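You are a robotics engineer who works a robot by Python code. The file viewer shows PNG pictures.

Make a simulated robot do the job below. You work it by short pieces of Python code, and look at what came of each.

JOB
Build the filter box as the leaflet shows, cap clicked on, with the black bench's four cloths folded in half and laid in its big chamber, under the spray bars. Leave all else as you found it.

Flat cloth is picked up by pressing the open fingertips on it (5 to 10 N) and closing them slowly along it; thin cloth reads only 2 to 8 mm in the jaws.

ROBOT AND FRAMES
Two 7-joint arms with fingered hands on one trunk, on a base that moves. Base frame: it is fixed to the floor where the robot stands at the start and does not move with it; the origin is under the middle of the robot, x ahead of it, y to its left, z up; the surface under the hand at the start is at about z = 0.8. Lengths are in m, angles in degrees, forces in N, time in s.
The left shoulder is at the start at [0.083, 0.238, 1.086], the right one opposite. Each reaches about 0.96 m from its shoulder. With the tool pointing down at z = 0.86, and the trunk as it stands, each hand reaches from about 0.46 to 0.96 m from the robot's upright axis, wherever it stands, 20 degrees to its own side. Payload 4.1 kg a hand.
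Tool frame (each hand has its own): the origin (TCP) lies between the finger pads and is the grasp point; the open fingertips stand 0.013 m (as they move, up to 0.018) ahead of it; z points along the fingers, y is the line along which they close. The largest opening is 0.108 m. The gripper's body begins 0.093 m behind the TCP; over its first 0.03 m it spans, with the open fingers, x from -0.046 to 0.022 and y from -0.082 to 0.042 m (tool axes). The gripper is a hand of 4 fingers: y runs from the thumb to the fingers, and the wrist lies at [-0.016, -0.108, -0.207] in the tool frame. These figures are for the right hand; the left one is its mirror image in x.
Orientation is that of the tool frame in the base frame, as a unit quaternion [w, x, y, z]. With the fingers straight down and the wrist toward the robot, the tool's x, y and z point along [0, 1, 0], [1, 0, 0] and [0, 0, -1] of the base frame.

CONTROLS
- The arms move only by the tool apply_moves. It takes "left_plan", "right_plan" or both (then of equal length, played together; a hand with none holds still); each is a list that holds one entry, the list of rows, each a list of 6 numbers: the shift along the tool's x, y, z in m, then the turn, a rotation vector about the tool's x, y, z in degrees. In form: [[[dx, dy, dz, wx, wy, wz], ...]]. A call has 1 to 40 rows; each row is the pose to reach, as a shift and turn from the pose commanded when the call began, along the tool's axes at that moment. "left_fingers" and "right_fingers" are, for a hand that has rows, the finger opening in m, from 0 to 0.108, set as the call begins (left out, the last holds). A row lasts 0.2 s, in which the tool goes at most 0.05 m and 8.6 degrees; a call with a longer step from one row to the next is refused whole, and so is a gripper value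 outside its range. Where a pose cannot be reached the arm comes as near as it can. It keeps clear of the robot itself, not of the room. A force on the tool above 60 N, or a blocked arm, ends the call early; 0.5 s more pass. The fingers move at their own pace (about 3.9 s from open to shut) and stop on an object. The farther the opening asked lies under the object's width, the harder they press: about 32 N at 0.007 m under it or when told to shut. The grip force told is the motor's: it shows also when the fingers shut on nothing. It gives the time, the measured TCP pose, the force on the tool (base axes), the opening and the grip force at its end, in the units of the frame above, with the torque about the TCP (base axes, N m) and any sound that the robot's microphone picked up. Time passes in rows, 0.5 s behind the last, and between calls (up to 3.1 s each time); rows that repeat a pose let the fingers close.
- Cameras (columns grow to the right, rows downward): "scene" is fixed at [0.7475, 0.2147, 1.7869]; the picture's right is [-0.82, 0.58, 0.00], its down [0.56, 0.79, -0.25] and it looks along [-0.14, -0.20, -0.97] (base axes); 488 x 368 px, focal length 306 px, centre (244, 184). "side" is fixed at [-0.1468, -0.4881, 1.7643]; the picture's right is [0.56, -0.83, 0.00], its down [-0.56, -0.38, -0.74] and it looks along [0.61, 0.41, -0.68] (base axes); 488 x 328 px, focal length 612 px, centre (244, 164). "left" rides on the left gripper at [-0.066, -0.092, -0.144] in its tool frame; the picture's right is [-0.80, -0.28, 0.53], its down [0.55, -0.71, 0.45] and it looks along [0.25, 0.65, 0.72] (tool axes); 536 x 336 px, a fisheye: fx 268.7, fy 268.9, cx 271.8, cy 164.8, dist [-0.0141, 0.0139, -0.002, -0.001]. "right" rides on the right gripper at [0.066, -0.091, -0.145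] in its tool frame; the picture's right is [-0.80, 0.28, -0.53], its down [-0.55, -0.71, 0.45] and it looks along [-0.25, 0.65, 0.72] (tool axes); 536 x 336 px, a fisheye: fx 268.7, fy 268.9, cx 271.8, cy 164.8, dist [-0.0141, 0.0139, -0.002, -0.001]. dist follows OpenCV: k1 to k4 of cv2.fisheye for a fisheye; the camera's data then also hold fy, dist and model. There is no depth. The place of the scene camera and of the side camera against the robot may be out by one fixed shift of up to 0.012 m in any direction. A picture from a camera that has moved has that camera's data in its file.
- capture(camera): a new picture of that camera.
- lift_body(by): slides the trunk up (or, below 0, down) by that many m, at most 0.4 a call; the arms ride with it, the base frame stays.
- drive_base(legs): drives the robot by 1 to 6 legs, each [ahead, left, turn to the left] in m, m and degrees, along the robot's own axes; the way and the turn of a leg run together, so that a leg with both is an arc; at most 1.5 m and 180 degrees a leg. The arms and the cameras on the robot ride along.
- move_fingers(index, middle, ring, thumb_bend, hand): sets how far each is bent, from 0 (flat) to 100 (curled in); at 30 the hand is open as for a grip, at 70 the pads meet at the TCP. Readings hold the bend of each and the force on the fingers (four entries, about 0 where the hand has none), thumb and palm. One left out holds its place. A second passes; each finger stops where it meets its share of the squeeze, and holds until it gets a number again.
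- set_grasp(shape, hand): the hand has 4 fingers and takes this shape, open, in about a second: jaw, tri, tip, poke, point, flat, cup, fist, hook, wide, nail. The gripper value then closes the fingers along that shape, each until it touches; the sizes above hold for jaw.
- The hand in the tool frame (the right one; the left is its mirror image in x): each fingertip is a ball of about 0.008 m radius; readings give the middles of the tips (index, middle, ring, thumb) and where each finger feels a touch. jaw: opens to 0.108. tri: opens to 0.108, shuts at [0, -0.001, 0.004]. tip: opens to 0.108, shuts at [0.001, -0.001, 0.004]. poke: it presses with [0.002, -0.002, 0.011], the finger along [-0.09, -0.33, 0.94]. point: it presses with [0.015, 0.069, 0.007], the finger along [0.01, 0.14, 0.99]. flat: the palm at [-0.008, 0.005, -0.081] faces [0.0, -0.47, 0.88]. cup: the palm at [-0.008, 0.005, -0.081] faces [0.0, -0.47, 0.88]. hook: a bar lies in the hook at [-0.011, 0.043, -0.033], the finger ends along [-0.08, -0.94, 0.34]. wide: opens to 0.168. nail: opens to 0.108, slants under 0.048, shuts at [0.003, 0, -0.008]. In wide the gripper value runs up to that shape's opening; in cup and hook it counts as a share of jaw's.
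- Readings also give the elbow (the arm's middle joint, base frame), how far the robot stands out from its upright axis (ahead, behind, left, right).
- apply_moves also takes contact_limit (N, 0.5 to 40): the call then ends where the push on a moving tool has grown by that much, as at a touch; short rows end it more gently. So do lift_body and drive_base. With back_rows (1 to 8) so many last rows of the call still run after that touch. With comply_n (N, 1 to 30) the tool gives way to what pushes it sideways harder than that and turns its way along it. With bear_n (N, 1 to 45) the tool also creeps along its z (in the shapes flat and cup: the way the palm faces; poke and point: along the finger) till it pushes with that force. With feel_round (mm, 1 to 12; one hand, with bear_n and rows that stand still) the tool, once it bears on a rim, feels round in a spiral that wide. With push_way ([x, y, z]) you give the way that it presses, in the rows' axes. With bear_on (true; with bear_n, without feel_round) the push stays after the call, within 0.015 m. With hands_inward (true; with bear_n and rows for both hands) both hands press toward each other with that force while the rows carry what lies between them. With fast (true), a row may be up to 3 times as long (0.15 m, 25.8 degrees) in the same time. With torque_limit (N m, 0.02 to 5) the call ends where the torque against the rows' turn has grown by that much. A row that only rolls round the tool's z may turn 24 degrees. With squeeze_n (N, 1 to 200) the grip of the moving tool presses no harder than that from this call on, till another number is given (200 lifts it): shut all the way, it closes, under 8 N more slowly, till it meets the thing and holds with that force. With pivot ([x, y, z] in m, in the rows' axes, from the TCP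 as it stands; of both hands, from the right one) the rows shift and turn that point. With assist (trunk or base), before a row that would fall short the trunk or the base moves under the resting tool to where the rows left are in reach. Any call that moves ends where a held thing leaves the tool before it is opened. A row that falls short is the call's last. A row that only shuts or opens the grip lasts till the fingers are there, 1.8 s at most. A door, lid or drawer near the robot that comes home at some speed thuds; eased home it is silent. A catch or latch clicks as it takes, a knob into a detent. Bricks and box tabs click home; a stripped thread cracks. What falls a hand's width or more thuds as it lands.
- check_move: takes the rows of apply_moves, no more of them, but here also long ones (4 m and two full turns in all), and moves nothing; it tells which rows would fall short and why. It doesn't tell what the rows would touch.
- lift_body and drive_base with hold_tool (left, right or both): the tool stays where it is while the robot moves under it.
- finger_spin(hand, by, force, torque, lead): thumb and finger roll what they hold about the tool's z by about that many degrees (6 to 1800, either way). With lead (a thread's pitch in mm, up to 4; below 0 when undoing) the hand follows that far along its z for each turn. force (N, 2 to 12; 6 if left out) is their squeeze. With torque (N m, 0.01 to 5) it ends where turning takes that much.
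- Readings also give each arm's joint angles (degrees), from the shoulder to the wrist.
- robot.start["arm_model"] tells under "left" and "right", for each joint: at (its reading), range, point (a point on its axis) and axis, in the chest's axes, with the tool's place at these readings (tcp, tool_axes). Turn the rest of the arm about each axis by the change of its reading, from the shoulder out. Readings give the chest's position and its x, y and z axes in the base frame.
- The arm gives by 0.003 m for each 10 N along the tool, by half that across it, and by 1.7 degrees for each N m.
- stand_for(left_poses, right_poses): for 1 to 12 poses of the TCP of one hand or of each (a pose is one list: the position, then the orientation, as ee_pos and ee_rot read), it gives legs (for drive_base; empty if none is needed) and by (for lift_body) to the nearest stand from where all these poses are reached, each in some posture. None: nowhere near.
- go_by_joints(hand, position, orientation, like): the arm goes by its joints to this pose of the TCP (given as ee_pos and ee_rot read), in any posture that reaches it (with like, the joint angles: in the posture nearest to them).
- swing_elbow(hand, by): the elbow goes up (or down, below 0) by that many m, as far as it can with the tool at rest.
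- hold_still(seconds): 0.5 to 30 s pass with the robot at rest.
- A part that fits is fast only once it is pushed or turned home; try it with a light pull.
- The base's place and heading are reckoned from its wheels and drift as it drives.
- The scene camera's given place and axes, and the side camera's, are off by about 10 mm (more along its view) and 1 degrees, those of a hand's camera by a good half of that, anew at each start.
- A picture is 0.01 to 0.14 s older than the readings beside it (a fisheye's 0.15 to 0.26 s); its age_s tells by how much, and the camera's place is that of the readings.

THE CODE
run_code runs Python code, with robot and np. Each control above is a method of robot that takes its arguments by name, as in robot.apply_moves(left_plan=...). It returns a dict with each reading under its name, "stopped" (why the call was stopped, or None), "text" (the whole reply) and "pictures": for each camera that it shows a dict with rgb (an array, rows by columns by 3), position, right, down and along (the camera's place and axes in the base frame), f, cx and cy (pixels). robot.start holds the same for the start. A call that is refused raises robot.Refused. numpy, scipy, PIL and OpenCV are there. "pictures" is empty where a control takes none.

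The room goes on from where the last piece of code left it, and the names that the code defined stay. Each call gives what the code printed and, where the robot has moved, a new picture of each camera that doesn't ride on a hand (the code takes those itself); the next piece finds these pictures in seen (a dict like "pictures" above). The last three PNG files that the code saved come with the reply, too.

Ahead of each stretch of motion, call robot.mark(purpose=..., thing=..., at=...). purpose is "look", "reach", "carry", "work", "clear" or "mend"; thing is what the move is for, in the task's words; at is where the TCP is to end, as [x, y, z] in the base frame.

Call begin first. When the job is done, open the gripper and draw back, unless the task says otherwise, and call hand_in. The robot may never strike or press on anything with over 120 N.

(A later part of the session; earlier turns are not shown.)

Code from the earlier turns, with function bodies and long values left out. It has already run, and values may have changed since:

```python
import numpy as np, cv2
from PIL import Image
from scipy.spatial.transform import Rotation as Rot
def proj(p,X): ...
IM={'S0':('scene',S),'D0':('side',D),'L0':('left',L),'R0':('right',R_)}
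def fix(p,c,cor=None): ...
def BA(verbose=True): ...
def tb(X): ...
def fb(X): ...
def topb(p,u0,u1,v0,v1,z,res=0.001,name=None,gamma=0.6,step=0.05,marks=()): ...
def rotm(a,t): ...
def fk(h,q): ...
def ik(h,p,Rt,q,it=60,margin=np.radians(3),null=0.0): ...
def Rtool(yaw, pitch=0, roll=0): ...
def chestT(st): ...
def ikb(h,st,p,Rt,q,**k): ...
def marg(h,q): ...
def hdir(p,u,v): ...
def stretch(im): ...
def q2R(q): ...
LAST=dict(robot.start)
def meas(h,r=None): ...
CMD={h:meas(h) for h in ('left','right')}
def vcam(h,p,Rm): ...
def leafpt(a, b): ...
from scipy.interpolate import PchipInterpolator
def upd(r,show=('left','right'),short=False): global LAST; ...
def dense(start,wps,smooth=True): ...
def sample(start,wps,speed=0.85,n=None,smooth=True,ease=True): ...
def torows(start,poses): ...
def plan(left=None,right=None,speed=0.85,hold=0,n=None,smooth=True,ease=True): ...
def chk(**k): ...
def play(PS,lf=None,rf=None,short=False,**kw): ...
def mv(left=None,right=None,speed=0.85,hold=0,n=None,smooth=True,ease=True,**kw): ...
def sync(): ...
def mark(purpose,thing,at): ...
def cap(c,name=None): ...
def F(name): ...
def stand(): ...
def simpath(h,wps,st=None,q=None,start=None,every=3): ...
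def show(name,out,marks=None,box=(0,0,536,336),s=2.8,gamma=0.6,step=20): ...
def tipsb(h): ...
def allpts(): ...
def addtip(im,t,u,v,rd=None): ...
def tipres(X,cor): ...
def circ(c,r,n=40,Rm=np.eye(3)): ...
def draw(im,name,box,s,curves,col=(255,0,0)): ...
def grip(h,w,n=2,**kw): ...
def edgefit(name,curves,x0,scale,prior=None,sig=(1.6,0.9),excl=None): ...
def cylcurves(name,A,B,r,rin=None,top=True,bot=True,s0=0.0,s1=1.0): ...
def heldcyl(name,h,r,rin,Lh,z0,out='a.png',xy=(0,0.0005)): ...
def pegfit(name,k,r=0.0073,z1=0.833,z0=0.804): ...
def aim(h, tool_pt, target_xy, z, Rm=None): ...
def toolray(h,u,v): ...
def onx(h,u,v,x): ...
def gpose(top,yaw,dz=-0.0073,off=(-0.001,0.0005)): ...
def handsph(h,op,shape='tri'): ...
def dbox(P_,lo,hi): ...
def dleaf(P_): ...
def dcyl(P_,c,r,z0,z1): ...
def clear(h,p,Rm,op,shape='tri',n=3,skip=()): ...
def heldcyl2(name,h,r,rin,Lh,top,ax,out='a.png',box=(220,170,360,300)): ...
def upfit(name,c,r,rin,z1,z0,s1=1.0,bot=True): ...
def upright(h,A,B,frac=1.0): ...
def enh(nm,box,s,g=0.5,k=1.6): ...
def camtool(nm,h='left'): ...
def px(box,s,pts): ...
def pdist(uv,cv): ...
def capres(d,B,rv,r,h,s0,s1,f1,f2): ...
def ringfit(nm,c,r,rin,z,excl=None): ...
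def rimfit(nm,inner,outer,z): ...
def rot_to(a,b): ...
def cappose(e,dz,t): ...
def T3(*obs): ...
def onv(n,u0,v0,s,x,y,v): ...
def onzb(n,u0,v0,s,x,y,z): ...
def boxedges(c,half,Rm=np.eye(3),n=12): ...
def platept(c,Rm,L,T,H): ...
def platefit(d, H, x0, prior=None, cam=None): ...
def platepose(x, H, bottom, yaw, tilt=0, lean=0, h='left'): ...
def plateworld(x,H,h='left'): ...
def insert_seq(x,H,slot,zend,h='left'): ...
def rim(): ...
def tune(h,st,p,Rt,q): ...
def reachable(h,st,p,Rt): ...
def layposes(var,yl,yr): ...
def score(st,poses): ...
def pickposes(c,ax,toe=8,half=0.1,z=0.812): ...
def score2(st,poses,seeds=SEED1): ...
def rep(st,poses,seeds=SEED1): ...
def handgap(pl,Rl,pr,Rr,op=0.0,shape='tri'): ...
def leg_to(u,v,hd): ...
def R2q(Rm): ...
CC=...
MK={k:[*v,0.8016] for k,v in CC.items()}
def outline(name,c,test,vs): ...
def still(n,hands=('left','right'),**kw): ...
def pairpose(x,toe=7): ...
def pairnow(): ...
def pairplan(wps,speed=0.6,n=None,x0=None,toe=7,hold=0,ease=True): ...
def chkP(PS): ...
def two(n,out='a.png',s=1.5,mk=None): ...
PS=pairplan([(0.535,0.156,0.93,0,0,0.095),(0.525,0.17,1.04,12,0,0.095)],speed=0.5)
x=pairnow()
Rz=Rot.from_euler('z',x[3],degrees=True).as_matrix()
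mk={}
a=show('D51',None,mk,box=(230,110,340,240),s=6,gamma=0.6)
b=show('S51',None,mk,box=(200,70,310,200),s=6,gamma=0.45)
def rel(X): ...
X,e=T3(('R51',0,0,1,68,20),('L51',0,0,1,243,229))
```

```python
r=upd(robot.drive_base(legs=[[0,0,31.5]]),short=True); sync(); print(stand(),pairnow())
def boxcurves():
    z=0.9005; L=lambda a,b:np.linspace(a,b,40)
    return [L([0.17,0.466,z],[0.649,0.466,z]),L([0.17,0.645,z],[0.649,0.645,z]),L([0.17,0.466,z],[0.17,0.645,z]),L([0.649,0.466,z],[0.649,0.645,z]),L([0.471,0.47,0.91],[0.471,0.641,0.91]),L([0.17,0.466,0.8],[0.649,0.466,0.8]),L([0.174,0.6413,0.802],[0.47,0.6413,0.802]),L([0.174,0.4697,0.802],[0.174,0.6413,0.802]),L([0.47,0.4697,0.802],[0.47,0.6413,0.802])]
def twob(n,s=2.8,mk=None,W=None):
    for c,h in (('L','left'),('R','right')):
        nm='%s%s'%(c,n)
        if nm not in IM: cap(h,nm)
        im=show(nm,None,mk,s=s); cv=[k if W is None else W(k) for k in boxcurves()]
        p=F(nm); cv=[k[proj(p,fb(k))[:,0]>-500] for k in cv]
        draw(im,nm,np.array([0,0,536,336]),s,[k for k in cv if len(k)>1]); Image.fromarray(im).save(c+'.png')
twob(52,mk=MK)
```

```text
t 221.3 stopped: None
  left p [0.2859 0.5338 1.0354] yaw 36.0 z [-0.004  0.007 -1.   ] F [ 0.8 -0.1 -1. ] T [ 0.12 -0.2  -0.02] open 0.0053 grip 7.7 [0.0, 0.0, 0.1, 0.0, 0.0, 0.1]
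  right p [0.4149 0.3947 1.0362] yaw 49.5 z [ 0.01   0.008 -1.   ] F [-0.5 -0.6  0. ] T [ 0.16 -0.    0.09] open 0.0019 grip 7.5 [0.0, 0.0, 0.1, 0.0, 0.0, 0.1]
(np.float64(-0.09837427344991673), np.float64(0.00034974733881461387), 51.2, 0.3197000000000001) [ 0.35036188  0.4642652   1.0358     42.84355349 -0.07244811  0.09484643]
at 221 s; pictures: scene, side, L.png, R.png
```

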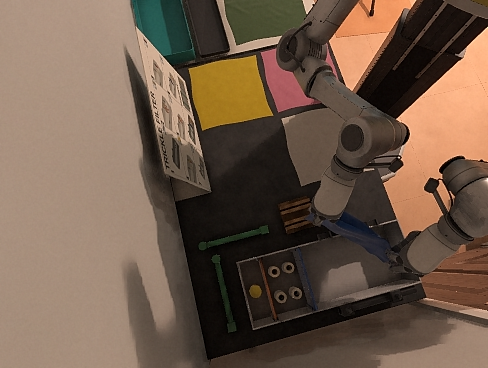

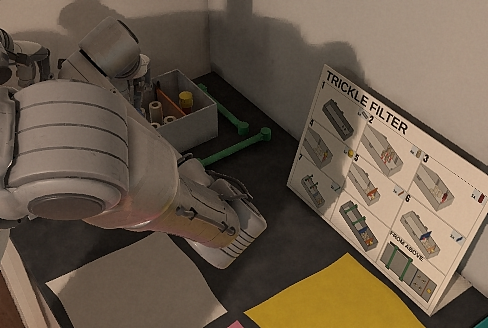

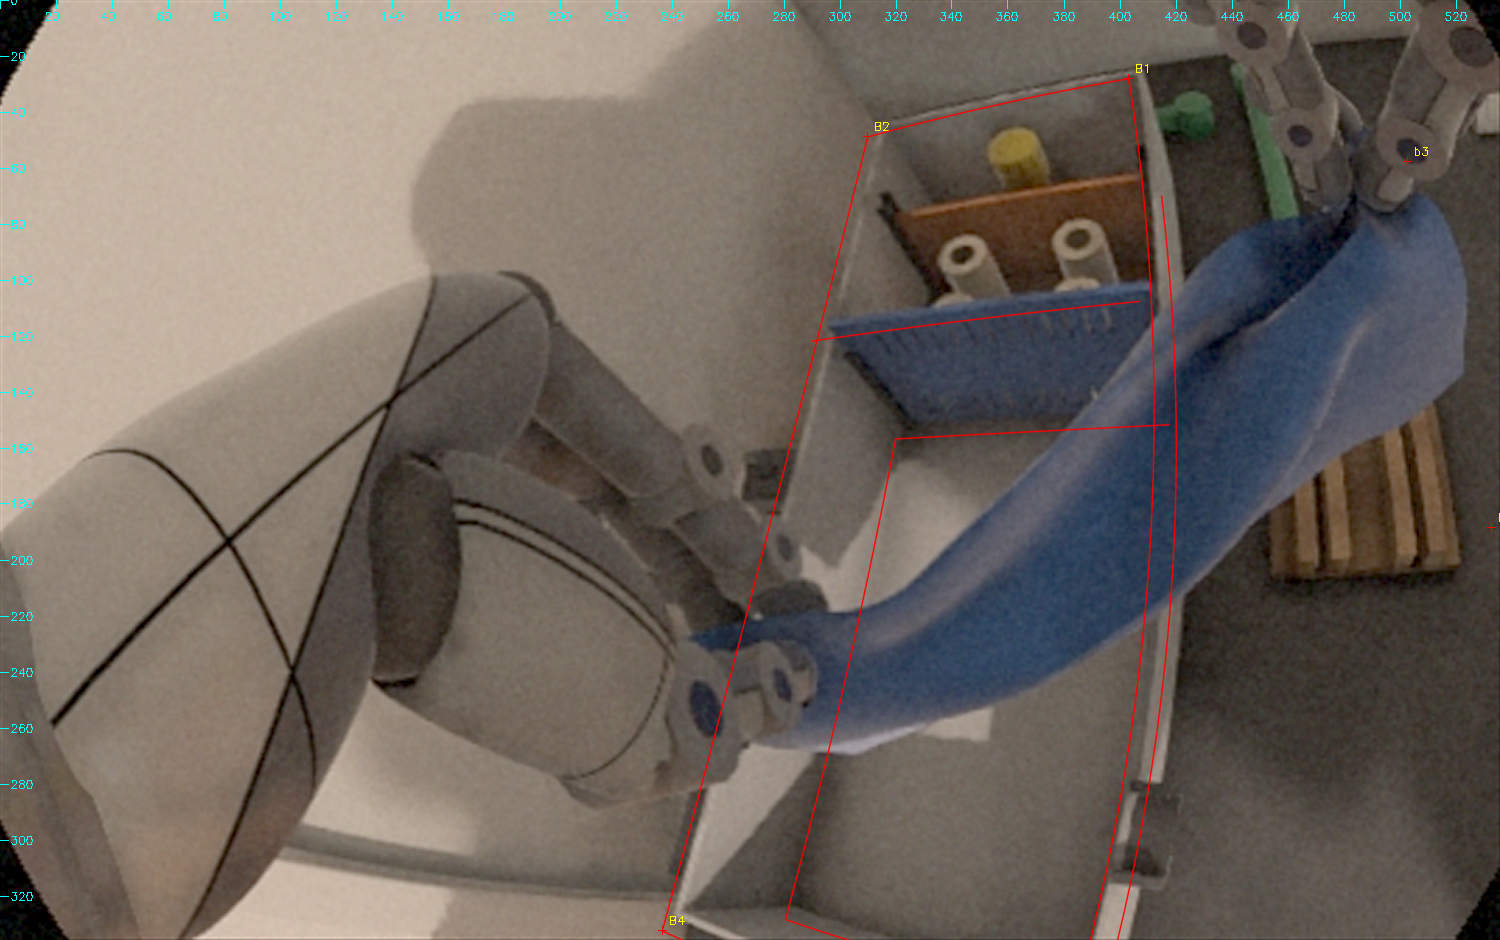

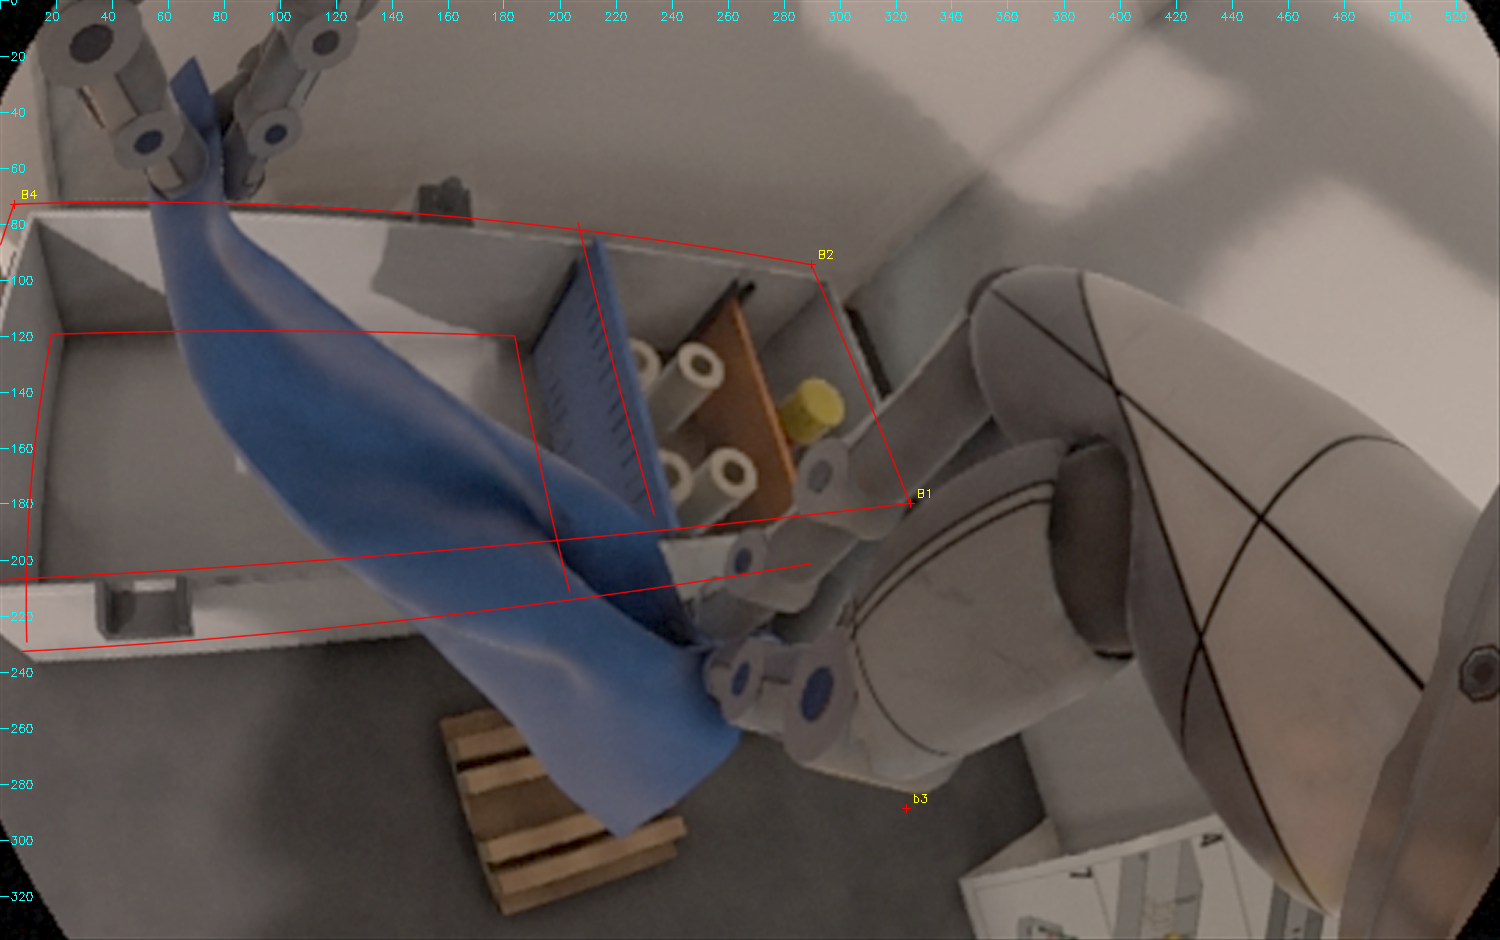

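```python
C0=np.array([0.322,0.555,0])
def Wf(w):
    Rz=Rot.from_euler('z',w[2],degrees=True).as_matrix()
    return lambda X:(np.asarray(X)-C0)@Rz.T+C0+[w[0],w[1],0]
def regpts(obs,w0=(0,0,0)):
    from scipy.optimize import least_squares
    def res(w): return np.concatenate([proj(F(n),fb(Wf(w)(X)))-np.array([x,y])/s for n,X,s,x,y in obs])
    r=least_squares(res,np.array(w0,float),x_scale=[0.001,0.001,0.1]); print('W',r.x.round(4),'res',r.fun.round(1)); return r.x
w=regpts([('L52',MK['B1'],2.8,1142,71),('L52',MK['B2'],2.8,879,123),('L52',MK['B4'],2.8,676,912),('R52',MK['B2'],2.8,826,277),('R52',MK['B4'],2.8,30,212)])
twob(52,W=Wf(w)); WB=w
```

```text
W [ 0.0098 -0.0062 -0.4757] res [-0.3 -1.3  0.7  0.3 -0.2  0.5  0.2 -0.2 -0.2 -0.4]
at 221 s; pictures: L.png, R.png
```

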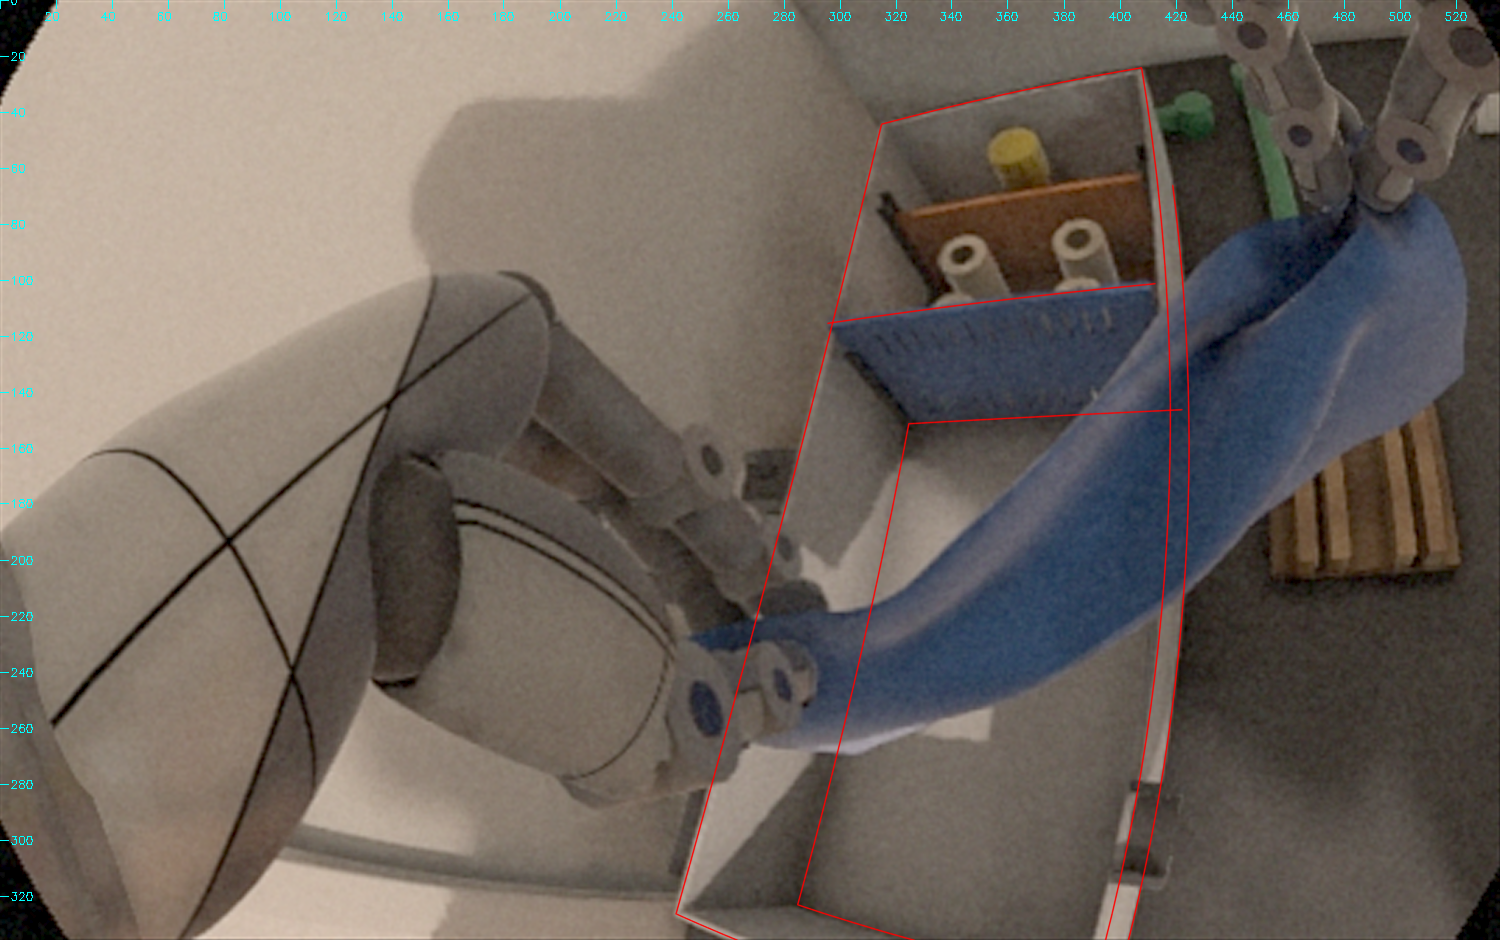

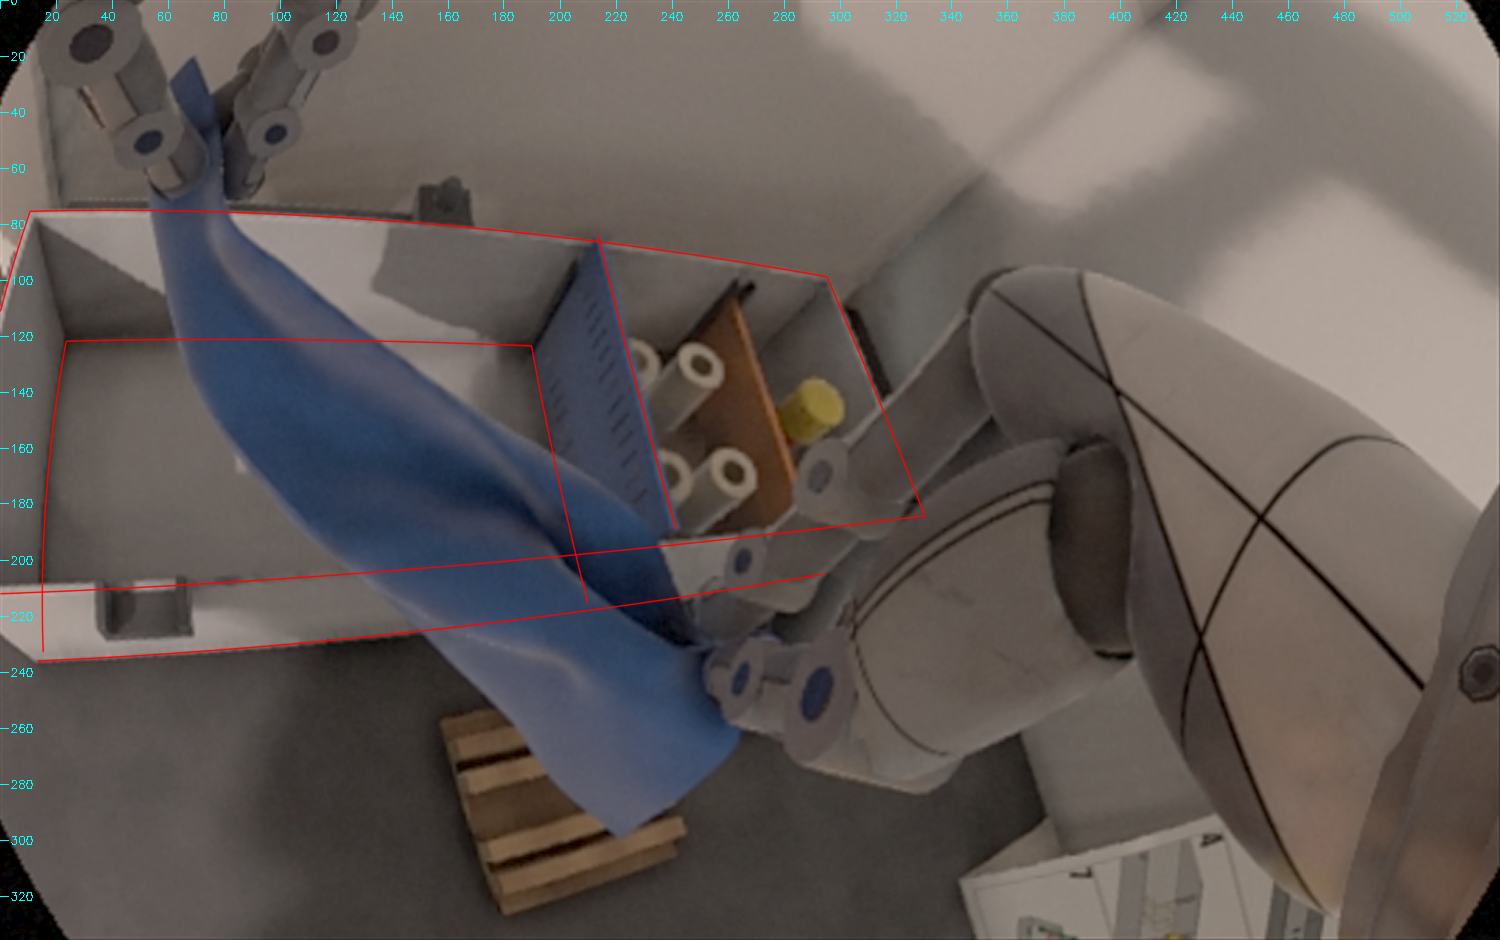

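```python
def tw(x,w=None):
    w=WB if w is None else w
    X=Wf(w)(np.array(x[:3],float)); return (*X,x[3]+w[2],x[4],x[5])
def untw(p,Rm,w=None):
    w=WB if w is None else w
    Rz=Rot.from_euler('z',w[2],degrees=True).as_matrix(); return (np.asarray(p)-C0-[w[0],w[1],0])@Rz+C0,Rz.T@Rm
def clearP(PS,op=0.005,every=1):
    for i in range(0,len(PS['left']),every):
        out=[clear(h,*untw(*PS[h][i]),op,n=1,skip=('bench',))[0] for h in ('left','right')]
        if min(o[0] for o in out)<0.02: print(i,untw(*PS['left'][i])[0].round(3),out)
H=0.095
lay=[(0.325,0.435,1.02,82,0,H),(0.320,0.432,0.968,90,0,H),(0.320,0.475,0.946,90,-3,H),(0.32,0.52,0.905,90,-8,H),(0.32,0.54,0.855,90,-12,H),(0.32,0.554,0.833,90,-12,H),(0.32,0.570,0.827,90,-12,H)]
PS1=pairplan([tw(k) for k in lay],speed=0.45)
clearP(PS1); chkP(PS1)
for op in (0.02,0.03,0.04): print(op,[clear(h,*untw(*PS1[h][-1]),op,n=2,skip=('bench',)) for h in ('left','right')])
```

```text
15 [0.225 0.478 0.944] [(0.0185, 'cradles', 'thumb'), (0.019, 'cradles', 'thumb')]
16 [0.225 0.495 0.931] [(0.0139, 'cradles', 'thumb'), (0.0145, 'cradles', 'thumb')]
19 [0.225 0.532 0.877] [(0.0178, 'boxN', 'ring'), (0.0181, 'blueIn', 'ring')]
20 [0.225 0.54  0.856] [(0.0136, 'boxN', 'ring'), (0.0176, 'blueIn', 'ring')]
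21 [0.225 0.55  0.836] [(0.0135, 'boxN', 'ring'), (0.0129, 'blueIn', 'palm')]
22 [0.225 0.563 0.828] [(0.0108, 'boxN', 'palm'), (0.0089, 'blueIn', 'palm')]
23 [0.225 0.57  0.827] [(0.0057, 'boxL', 'middle'), (0.0057, 'boxL', 'middle')]
24 rows: right hand would fall short: row 23, 24 (row 23: the arm is stretched; short by 0.017 m and 0.0 degrees; the last pose is in reach with the trunk moved by -0.05 m; with assist the robot looks for a place from which the rows are in reach)
left 
0.02 [[(0.0026, 'boxL', 'middle'), (0.0091, 'manif', 'middle')], [(0.0026, 'boxL', 'middle'), (0.0084, 'blueIn', 'palm')]]
0.03 [[(0.0006, 'boxL', 'middle'), (0.0077, 'manif', 'middle')], [(0.0006, 'boxL', 'middle'), (0.0077, 'manif', 'middle')]]
0.04 [[(-0.0015, 'boxL', 'middle'), (0.0064, 'manif', 'middle')], [(-0.0015, 'boxL', 'middle'), (0.0064, 'manif', 'middle')]]
at 221 s; pictures: scene, side
```

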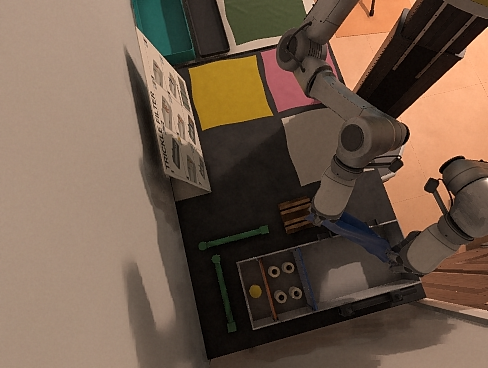

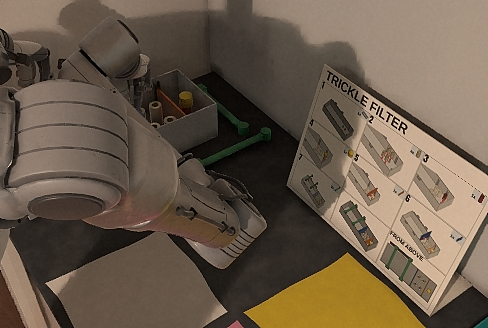

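```python
PS1=pairplan([tw((0.320,0.432,1.022,90,0,H))],speed=0.7)
r=play(PS1,short=True)
r=upd(robot.lift_body(by=-0.055),short=True)
CMD={h:(CMD[h][0]+[0,0,-0.055],CMD[h][1]) for h in CMD}; print({h:(CMD[h][0]-meas(h)[0]).round(4) for h in CMD})
lay=[(0.320,0.475,0.946,90,-2,H),(0.32,0.52,0.905,90,-5,H),(0.32,0.54,0.855,90,-8,H),(0.32,0.555,0.833,90,-8,H),(0.32,0.571,0.827,90,-8,H)]
PS1=pairplan([tw(k) for k in lay],speed=0.4)
clearP(PS1); chkP(PS1); two(53)
```

```text
t 224.7 stopped: None
  TEXT: left joints allow a turn about the tool's z of: [300.0, 0.0] | right joints allow a turn about the tool's z of: [20.0, -180.0]
  left p [0.2339 0.427  1.0227] yaw 82.5 z [ 0.001  0.008 -1.   ] F [ 1.7 -0.1 -1.2] T [0.29 0.17 0.  ] open 0.0 grip 8.0 [0.1, 0.1, 0.0, 0.0, 0.0, 0.0]
  right p [0.4242 0.4247 1.0219] yaw 96.4 z [-0.003  0.005 -1.   ] F [ 0.8 -1.3  0.4] T [0.35 0.14 0.09] open 0.0027 grip 7.6 [0.0, 0.1, 0.0, 0.0, 0.1, 0.0]
t 226.2 stopped: None
  left p [0.2333 0.4269 0.9676] yaw 82.5 z [-0.001  0.008 -1.   ] F [ 0.6  0.4 -0.9] T [ 0.01 -0.06  0.14] open 0.0 grip 7.2 [0.0, 0.0, 0.0, 0.1, 0.0, 0.1]
  right p [0.4245 0.4243 0.9674] yaw 96.4 z [-0.002  0.008 -1.   ] F [-0.7  1.   0.9] T [-0.04 -0.13 -0.01] open 0.0015 grip 7.9 [0.1, 0.0, 0.0, 0.0, 0.0, 0.0]
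{'left': array([ 0.0004, -0.0004, -0.0006]), 'right': array([-0.0008,  0.0007, -0.0004])}
3 [0.225 0.484 0.94 ] [(0.0147, 'cradles', 'thumb'), (0.0153, 'cradles', 'thumb')]
4 [0.225 0.499 0.928] [(0.0151, 'cradles', 'thumb'), (0.0157, 'cradles', 'thumb')]
5 [0.225 0.512 0.915] [(0.0196, 'cradles', 'thumb'), (0.0202, 'cradles', 'thumb')]
8 [0.225 0.535 0.865] [(0.0141, 'boxN', 'ring'), (0.0176, 'blueIn', 'ring')]
9 [0.225 0.543 0.849] [(0.0136, 'boxN', 'ring'), (0.0176, 'blueIn', 'ring')]
10 [0.225 0.554 0.834] [(0.0135, 'boxN', 'ring'), (0.0126, 'blueIn', 'palm')]
11 [0.225 0.566 0.828] [(0.0121, 'boxN', 'palm'), (0.0097, 'blueIn', 'palm')]
12 [0.225 0.571 0.827] [(0.0067, 'boxL', 'middle'), (0.0067, 'boxL', 'middle')]
13 rows: every row is in reach
left
at 227 s; pictures: scene, side, a.png
```

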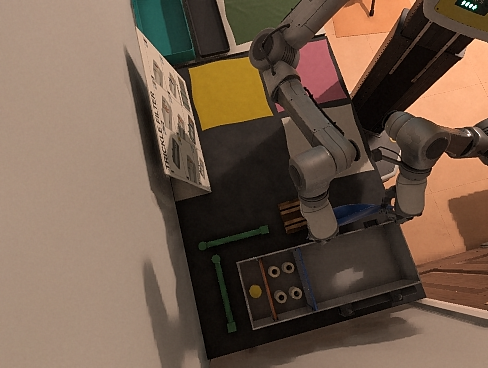

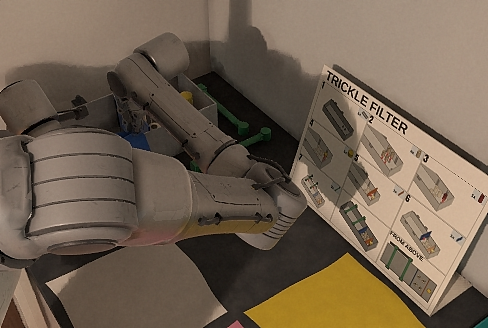

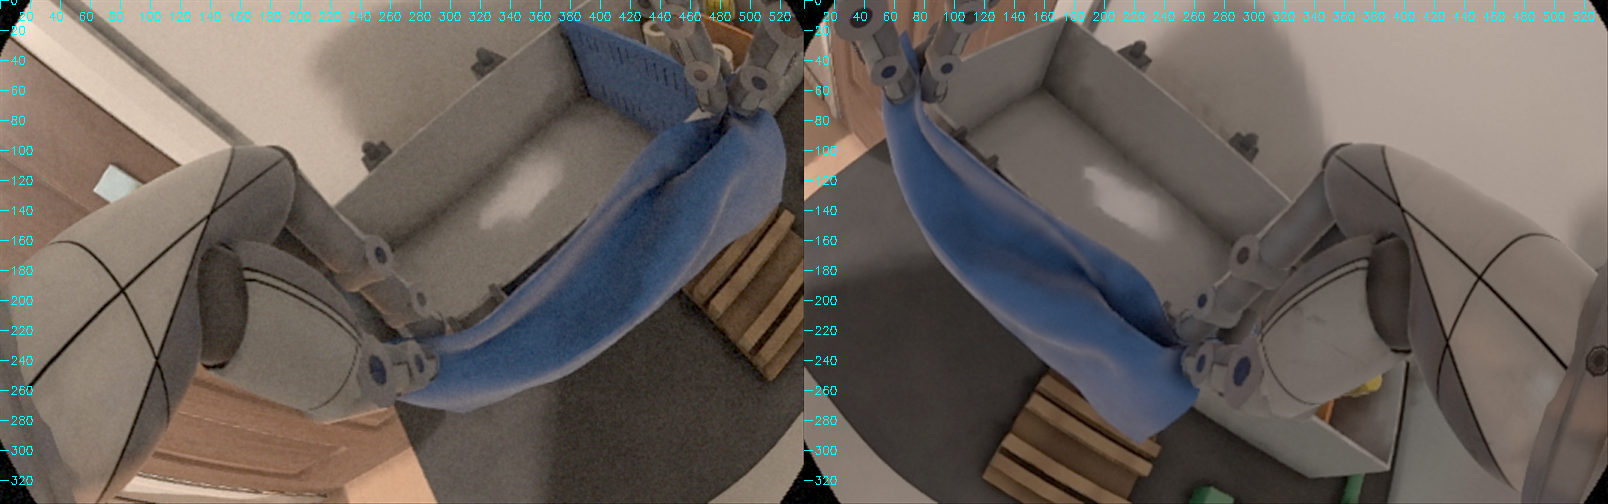

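```python
r=play(PS1); two(54)
IM['S54']=('scene',seen['scene'])
```

```text
t 230.6 stopped: None
  TEXT: left joints allow a turn about the tool's z of: [140.0, -50.0] | right joints allow a turn about the tool's z of: [20.0, -10.0]
  left p [0.2339 0.5668 0.8268] yaw 82.5 z [-0.001 -0.133 -0.991] F [ 0.  -1.8 -0.8] T [ 0.47 -0.11  0.07] open 0.0 grip 7.7 [0.0, 0.1, 0.0, 0.0, 0.1, 0.0]
    q [31.7, 12.0, -46.2, 79.1, 1.8, -85.9, 82.0] elbow [-0.127  0.405  1.035] tips [[-0.0101, 0.0028, 0.0056], [0.0104, 0.0059, 0.0031], [0.0272, -0.0043, -0.0713], [-0.0012, -0.01, 0.0042]] chest z 1.3464
  right p [0.4254 0.5641 0.8269] yaw 96.3 z [-0.003 -0.132 -0.991] F [ 0.9 -0.7 -0.8] T [0.25 0.22 0.16] open 0.0023 grip 7.3 [0.0, 0.0, 0.1, 0.0, 0.0, 0.0]
    q [54.1, 10.0, -45.5, 42.2, 54.3, -50.8, -15.0] elbow [0.333 0.173 1.14 ] tips [[0.0102, -0.0011, 0.0033], [-0.0101, 0.0045, 0.0021], [-0.0261, -0.0043, -0.0709], [0.0001, -0.0122, 0.0032]] chest z 1.3464
at 231 s; pictures: scene, side, a.png
```

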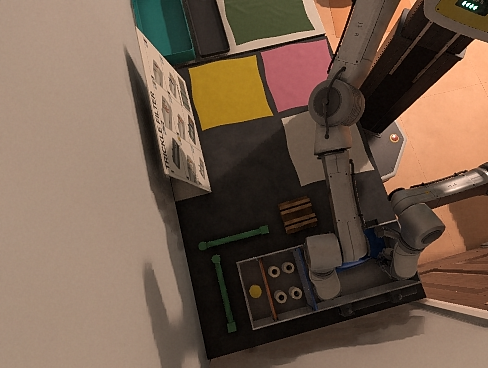

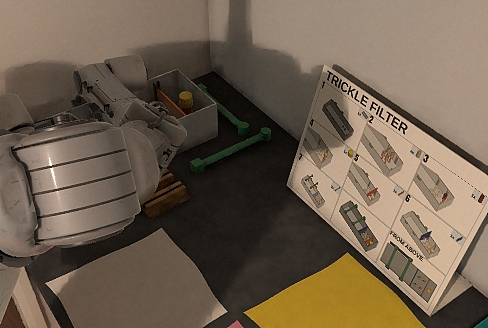

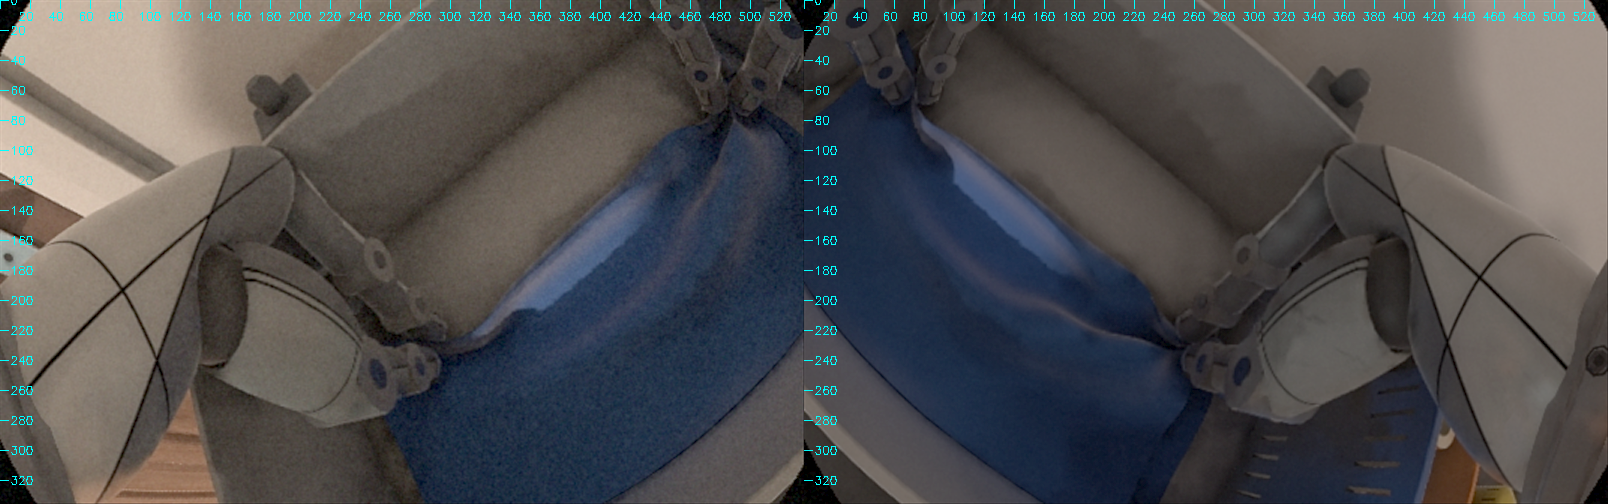

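```python
def FW(name,w=None):
    p=dict(F(name))
    if IM[name][0] in ('scene','side'): return p
    w=WB if w is None else w
    Rm=np.stack([tb(p[k]) for k in ('right','down','along')],1); X,R2=untw(tb(p['position']),Rm,w)
    p['position']=fb(X); p['right'],p['down'],p['along']=[fb(R2[:,k]) for k in range(3)]; return p
def chamber(names,z=0.806,out='b.png',res=0.0005,gamma=0.45):
    ims=[]
    for n in names:
        im=topb(FW(n),0.15,0.50,0.43,0.68,z,res,None,gamma=gamma,step=0.025)
        cv2.rectangle(im,(int((0.68-0.6413)/res),int((0.5-0.47)/res)),(int((0.68-0.4697)/res),int((0.5-0.174)/res)),(255,0,0),1); ims.append(im)
    Image.fromarray(np.hstack(ims)).save(out)
chamber(['L54','R54','S54'])
```

```text
at 231 s; pictures: b.png
```

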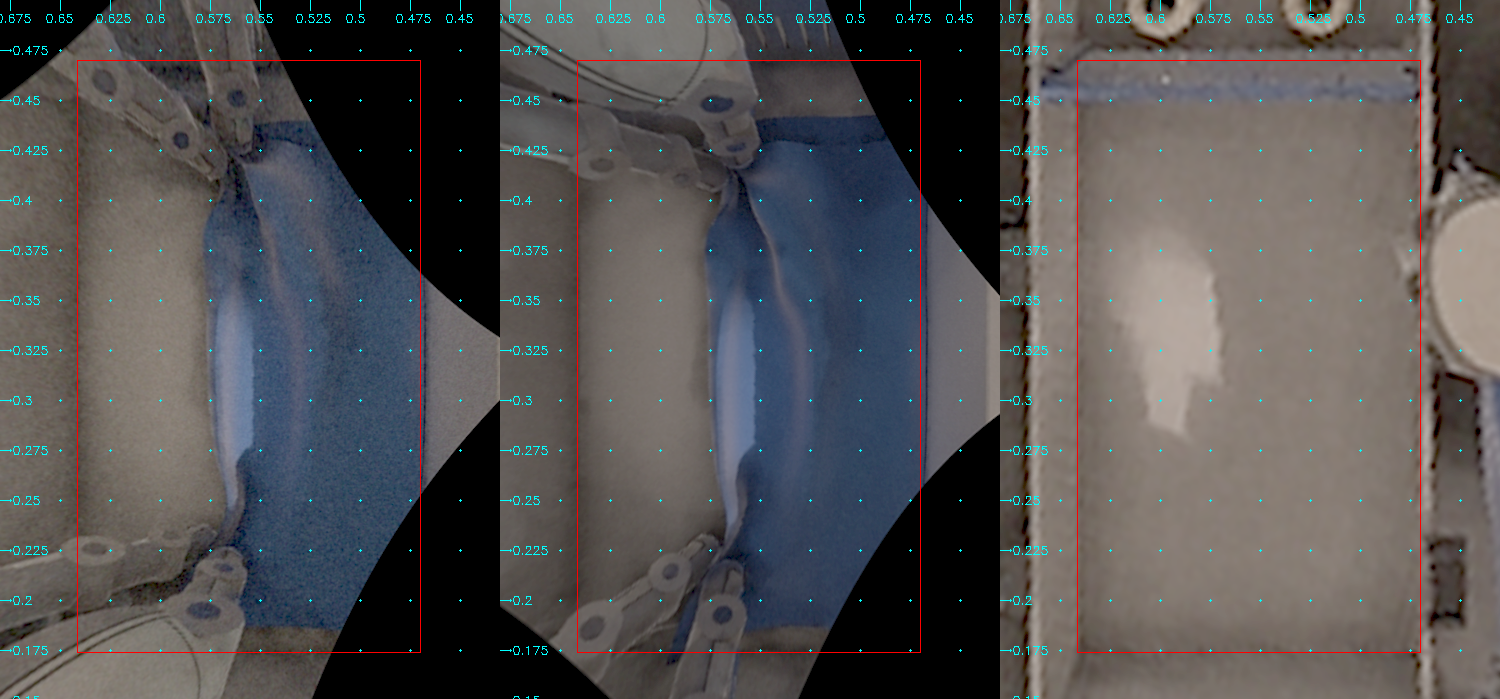

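```python
mark('clear','blue cloth',Wf(WB)([0.225,0.55,0.97]))
PS1=pairplan([tw((0.32,0.571,0.86,90,-4,H)),tw((0.32,0.565,0.92,90,0,H)),tw((0.32,0.53,0.975,90,0,H))],speed=0.5)
PS1={h:[CMD[h]]+PS1[h] for h in PS1}
clearP(PS1,0.026)
r=play(PS1,lf=0.026,rf=0.026,short=True); two(55); cap('scene','S55'); chamber(['L55','R55','S55'])
```

```text
0 [0.225 0.571 0.827] [(0.0024, 'boxL', 'middle'), (0.0024, 'boxL', 'middle')]
1 [0.225 0.571 0.836] [(0.0031, 'boxL', 'middle'), (0.0031, 'boxL', 'middle')]
2 [0.225 0.571 0.854] [(0.0043, 'boxL', 'middle'), (0.0043, 'boxL', 'middle')]
3 [0.225 0.571 0.876] [(0.0096, 'boxL', 'middle'), (0.0096, 'boxL', 'middle')]
4 [0.225 0.568 0.898] [(0.0197, 'manif', 'middle'), (0.0197, 'manif', 'middle')]
t 234.3 stopped: None
  TEXT: left joints allow a turn about the tool's z of: [270.0, -30.0] | right joints allow a turn about the tool's z of: [20.0, -70.0]
  left p [0.2341 0.5249 0.9749] yaw 82.5 z [ 0.003  0.006 -1.   ] F [-0.5  0.1 -1.8] T [ 0.07 -0.24 -0.08] open 0.0258 grip 0.1 [0.0, 0.0, 0.0, 0.1, 0.1, 0.0]
  right p [0.4248 0.5223 0.9749] yaw 96.3 z [-0.003  0.005 -1.   ] F [-1.3  0.  -1.5] T [ 0.11 -0.07 -0.07] open 0.0247 grip 0.1 [0.0, 0.1, 0.0, 0.0, 0.0, 0.0]
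at 234 s; pictures: scene, side, a.png, b.png
```

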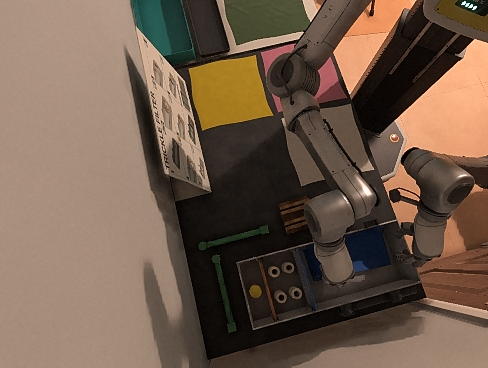

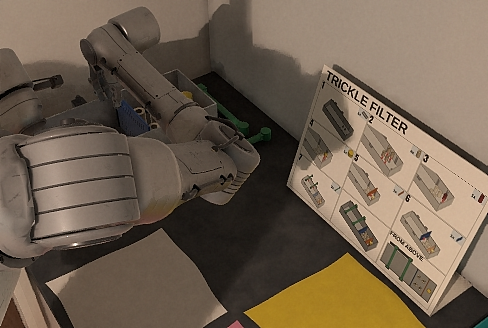

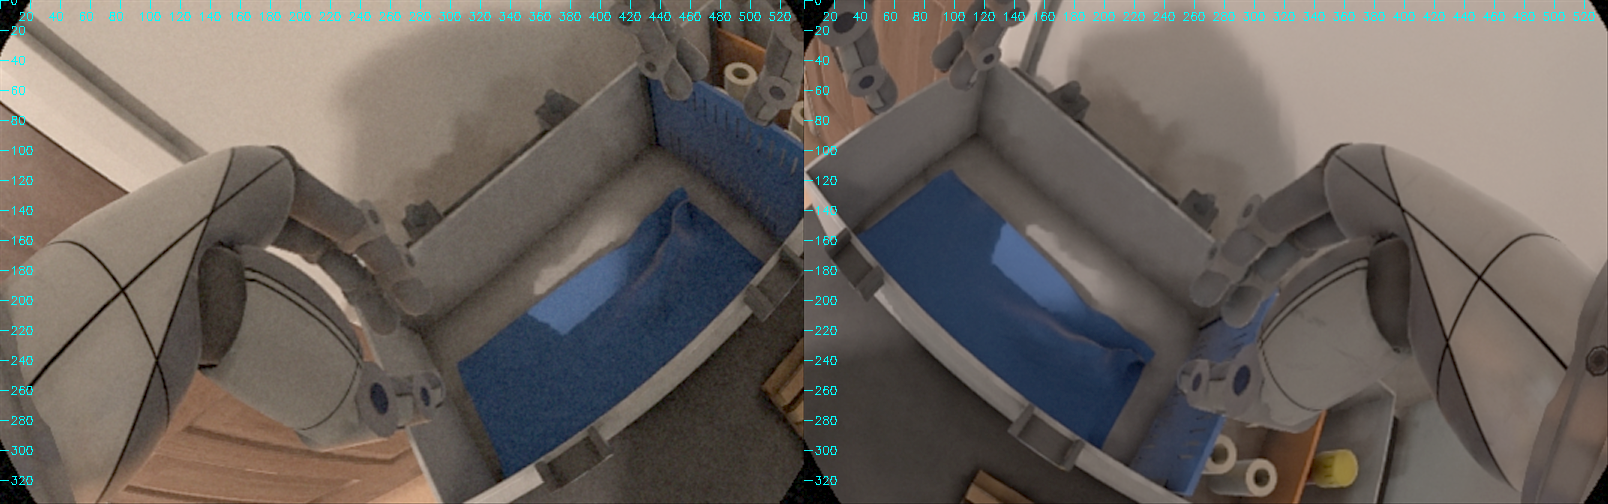

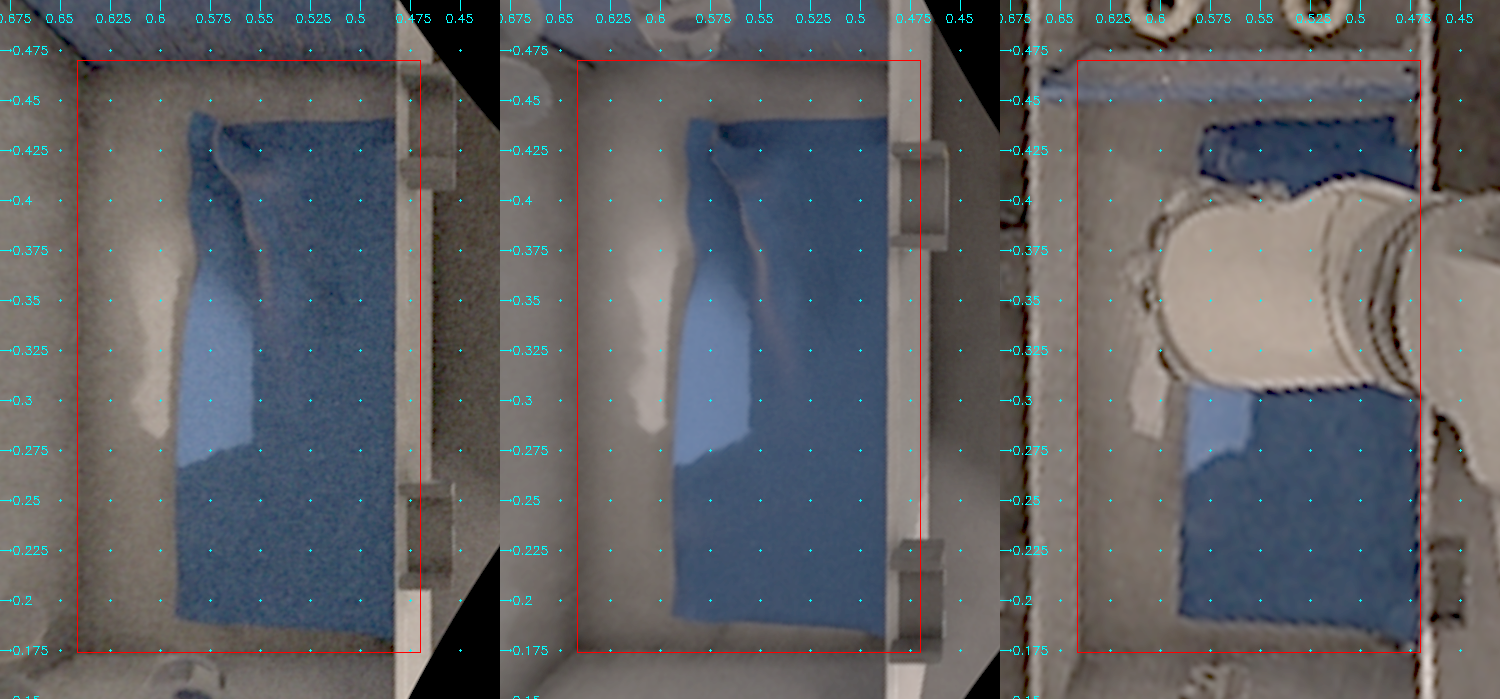

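```python
PK={'gray':(0.259,0.1565),'pink':(0.258,-0.118),'yellow':(0.530,-0.118)}
def pk(c,z,pit=0): return (*PK[c],z,-1.8,pit,0.0965)
wp=[tw((0.31,0.42,0.985,72,0,0.098)),tw((0.275,0.24,0.94,18,0,0.098)),tw(pk('gray',0.87)),tw(pk('gray',0.819))]
PS1=pairplan(wp,speed=0.85); r=chkP(PS1); clearP(PS1,0.08)
def simP(PS,st=None,every=3):
    st=st or stand()
    for h in PS:
        q=np.radians(LAST[h+'_joint angles'])
        for i,(p,Rm) in enumerate(PS[h]):
            q,ep,er,pts=ikb(h,st,p,Rm,q,it=18,null=0.1,margin=0.01)
            if i%every==0 or i==len(PS[h])-1 or ep>0.002: print(h,i,p.round(3),'err %.3f %.1f'%(ep,er),'marg %.0f'%marg(h,q),np.degrees(q).round(),'elb',pts[3].round(2))
simP(PS1)
```

```text
17 rows: every row is in reach
left 
left 0 [0.233 0.514 0.977] err 0.000 0.0 marg 5 [  34.   11.  -47.  101.   -4. -110.   80.] elb [-0.11  0.41  1.05]
left 3 [0.226 0.448 0.985] err 0.000 0.0 marg 6 [  31.   12.  -53.  112.   -4. -109.   72.] elb [-0.13  0.4   1.03]
left 6 [0.229 0.401 0.977] err 0.000 0.0 marg 15 [  31.   17.  -58.  119.    2. -100.   63.] elb [-0.15  0.42  1.04]
left 9 [0.243 0.36  0.956] err 0.000 0.0 marg 24 [ 33.  22. -64. 120.  11. -86.  53.] elb [-0.17  0.45  1.05]
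left 12 [0.261 0.291 0.92 ] err 0.000 0.0 marg 27 [ 37.  21. -73. 117.  17. -72.  43.] elb [-0.15  0.46  1.06]
left 15 [0.269 0.247 0.832] err 0.000 0.0 marg 40 [ 35.  18. -81. 104.  15. -57.  36.] elb [-0.14  0.43  1.04]
left 16 [0.269 0.247 0.819] err 0.000 0.0 marg 40 [ 34.  17. -81. 102.  14. -56.  36.] elb [-0.14  0.42  1.04]
right 0 [0.424 0.506 0.977] err 0.000 0.0 marg 49 [ 44.  27. -40.  88.  47. -66.   5.] elb [0.41 0.06 1.12]
right 3 [0.413 0.39  0.985] err 0.000 0.0 marg 30 [ 31.  38. -40. 114.  34. -73.  29.] elb [ 0.43 -0.05  1.1 ]
right 6 [0.382 0.279 0.977] err 0.000 0.0 marg 12 [ 17.  42. -41. 132.  15. -86.  53.] elb [ 0.4  -0.14  1.07]
right 9 [0.339 0.19  0.956] err 0.000 0.0 marg 4 [   4.   37.  -46.  140.   -7. -100.   68.] elb [ 0.33 -0.19  1.03]
right 12 [0.288 0.098 0.92 ] err 0.000 0.0 marg 3 [ -16.   26.  -47.  141.  -32. -104.   74.] elb [ 0.19 -0.26  1.  ]
right 15 [0.262 0.054 0.832] err 0.000 0.0 marg 17 [-30.  21. -43. 127. -41. -88.  85.] elb [ 0.1  -0.3   1.02]
right 16 [0.262 0.054 0.819] err 0.000 0.0 marg 19 [-30.  20. -43. 125. -42. -86.  85.] elb [ 0.1  -0.3   1.02]
at 234 s; pictures: scene, side
```

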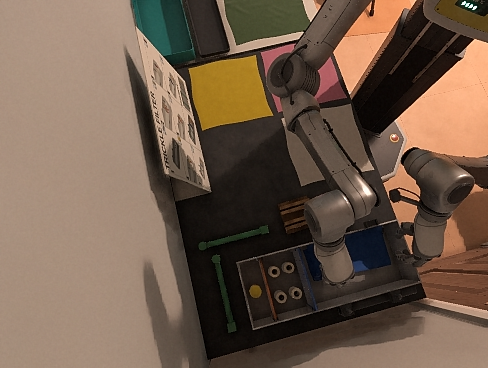

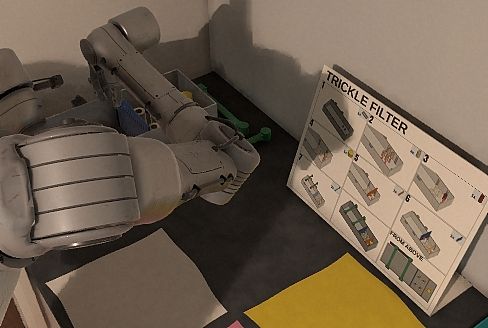

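```python
wp=[tw((0.325,0.43,0.975,74,0,0.099)),tw((0.33,0.28,0.935,30,0,0.099)),tw((0.285,0.18,0.875,4,0,0.098)),tw(pk('gray',0.84)),tw(pk('gray',0.819))]
PS1=pairplan(wp,speed=0.85); r=chkP(PS1); clearP(PS1,0.08)
if 'every row is in reach' in r['text']:
    mark('reach','gray cloth',PS1['left'][-1][0])
    r=play(PS1,lf=0.08,rf=0.08); two(56); cap('scene','S56')
    def clothview(n,c,out='b.png'):
        uc,vc=PK[c]; ims=[]
        for nm in ('L%s'%n,'R%s'%n):
            mk=[untw(X,np.eye(3))[0][:2] for h in ('left','right') for k,X in tipsb(h).items() if k[-1]!='2']
            ims.append(topb(FW(nm),uc-0.15,uc+0.15,vc-0.15,vc+0.15,0.8016,0.0004,None,gamma=0.6,step=0.025,marks=mk+list(CC.values())))
        Image.fromarray(np.hstack(ims)).save(out)
    clothview(56,'gray'); chamber(['S56'],out='c.png',res=0.0004)
```

```text
17 rows: every row is in reach
left 
t 239.0 stopped: None
  TEXT: left joints allow a turn about the tool's z of: [200.0, -30.0] | right joints allow a turn about the tool's z of: [50.0, -170.0]
  left p [0.2689 0.2471 0.8194] yaw -9.3 z [ 0.008  0.001 -1.   ] F [ 1.3 -1.2 -1.5] T [ 0.13 -0.05  0.09] open 0.0783 grip 0.0 [0.0, 0.1, 0.0, 0.1, 0.1, 0.0]
    q [31.5, 16.1, -78.4, 102.1, 14.0, -57.1, 32.2] elbow [-0.153  0.409  1.031] tips [[-0.0106, 0.0481, 0.0035], [0.0103, 0.0477, 0.0035], [0.0272, -0.0079, -0.06], [0.0057, -0.0484, 0.0025]] chest z 1.3468
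  right p [0.2616 0.0542 0.8187] yaw 4.9 z [ 0.003 -0.002 -1.   ] F [-0.5 -1.2  1.1] T [ 0.28 -0.03  0.22] open 0.0817 grip 0.1 [0.0, 0.1, 0.2, 0.1, 0.0, 0.0]
    q [-30.4, 19.7, -42.0, 125.1, -41.6, -85.5, 84.8] elbow [ 0.092 -0.3    1.021] tips [[0.0097, 0.0471, 0.0047], [-0.0088, 0.0485, 0.0039], [-0.0269, -0.0061, -0.0592], [-0.0051, -0.048, 0.0032]] chest z 1.3468
at 239 s; pictures: scene, side, a.png, b.png, c.png
```

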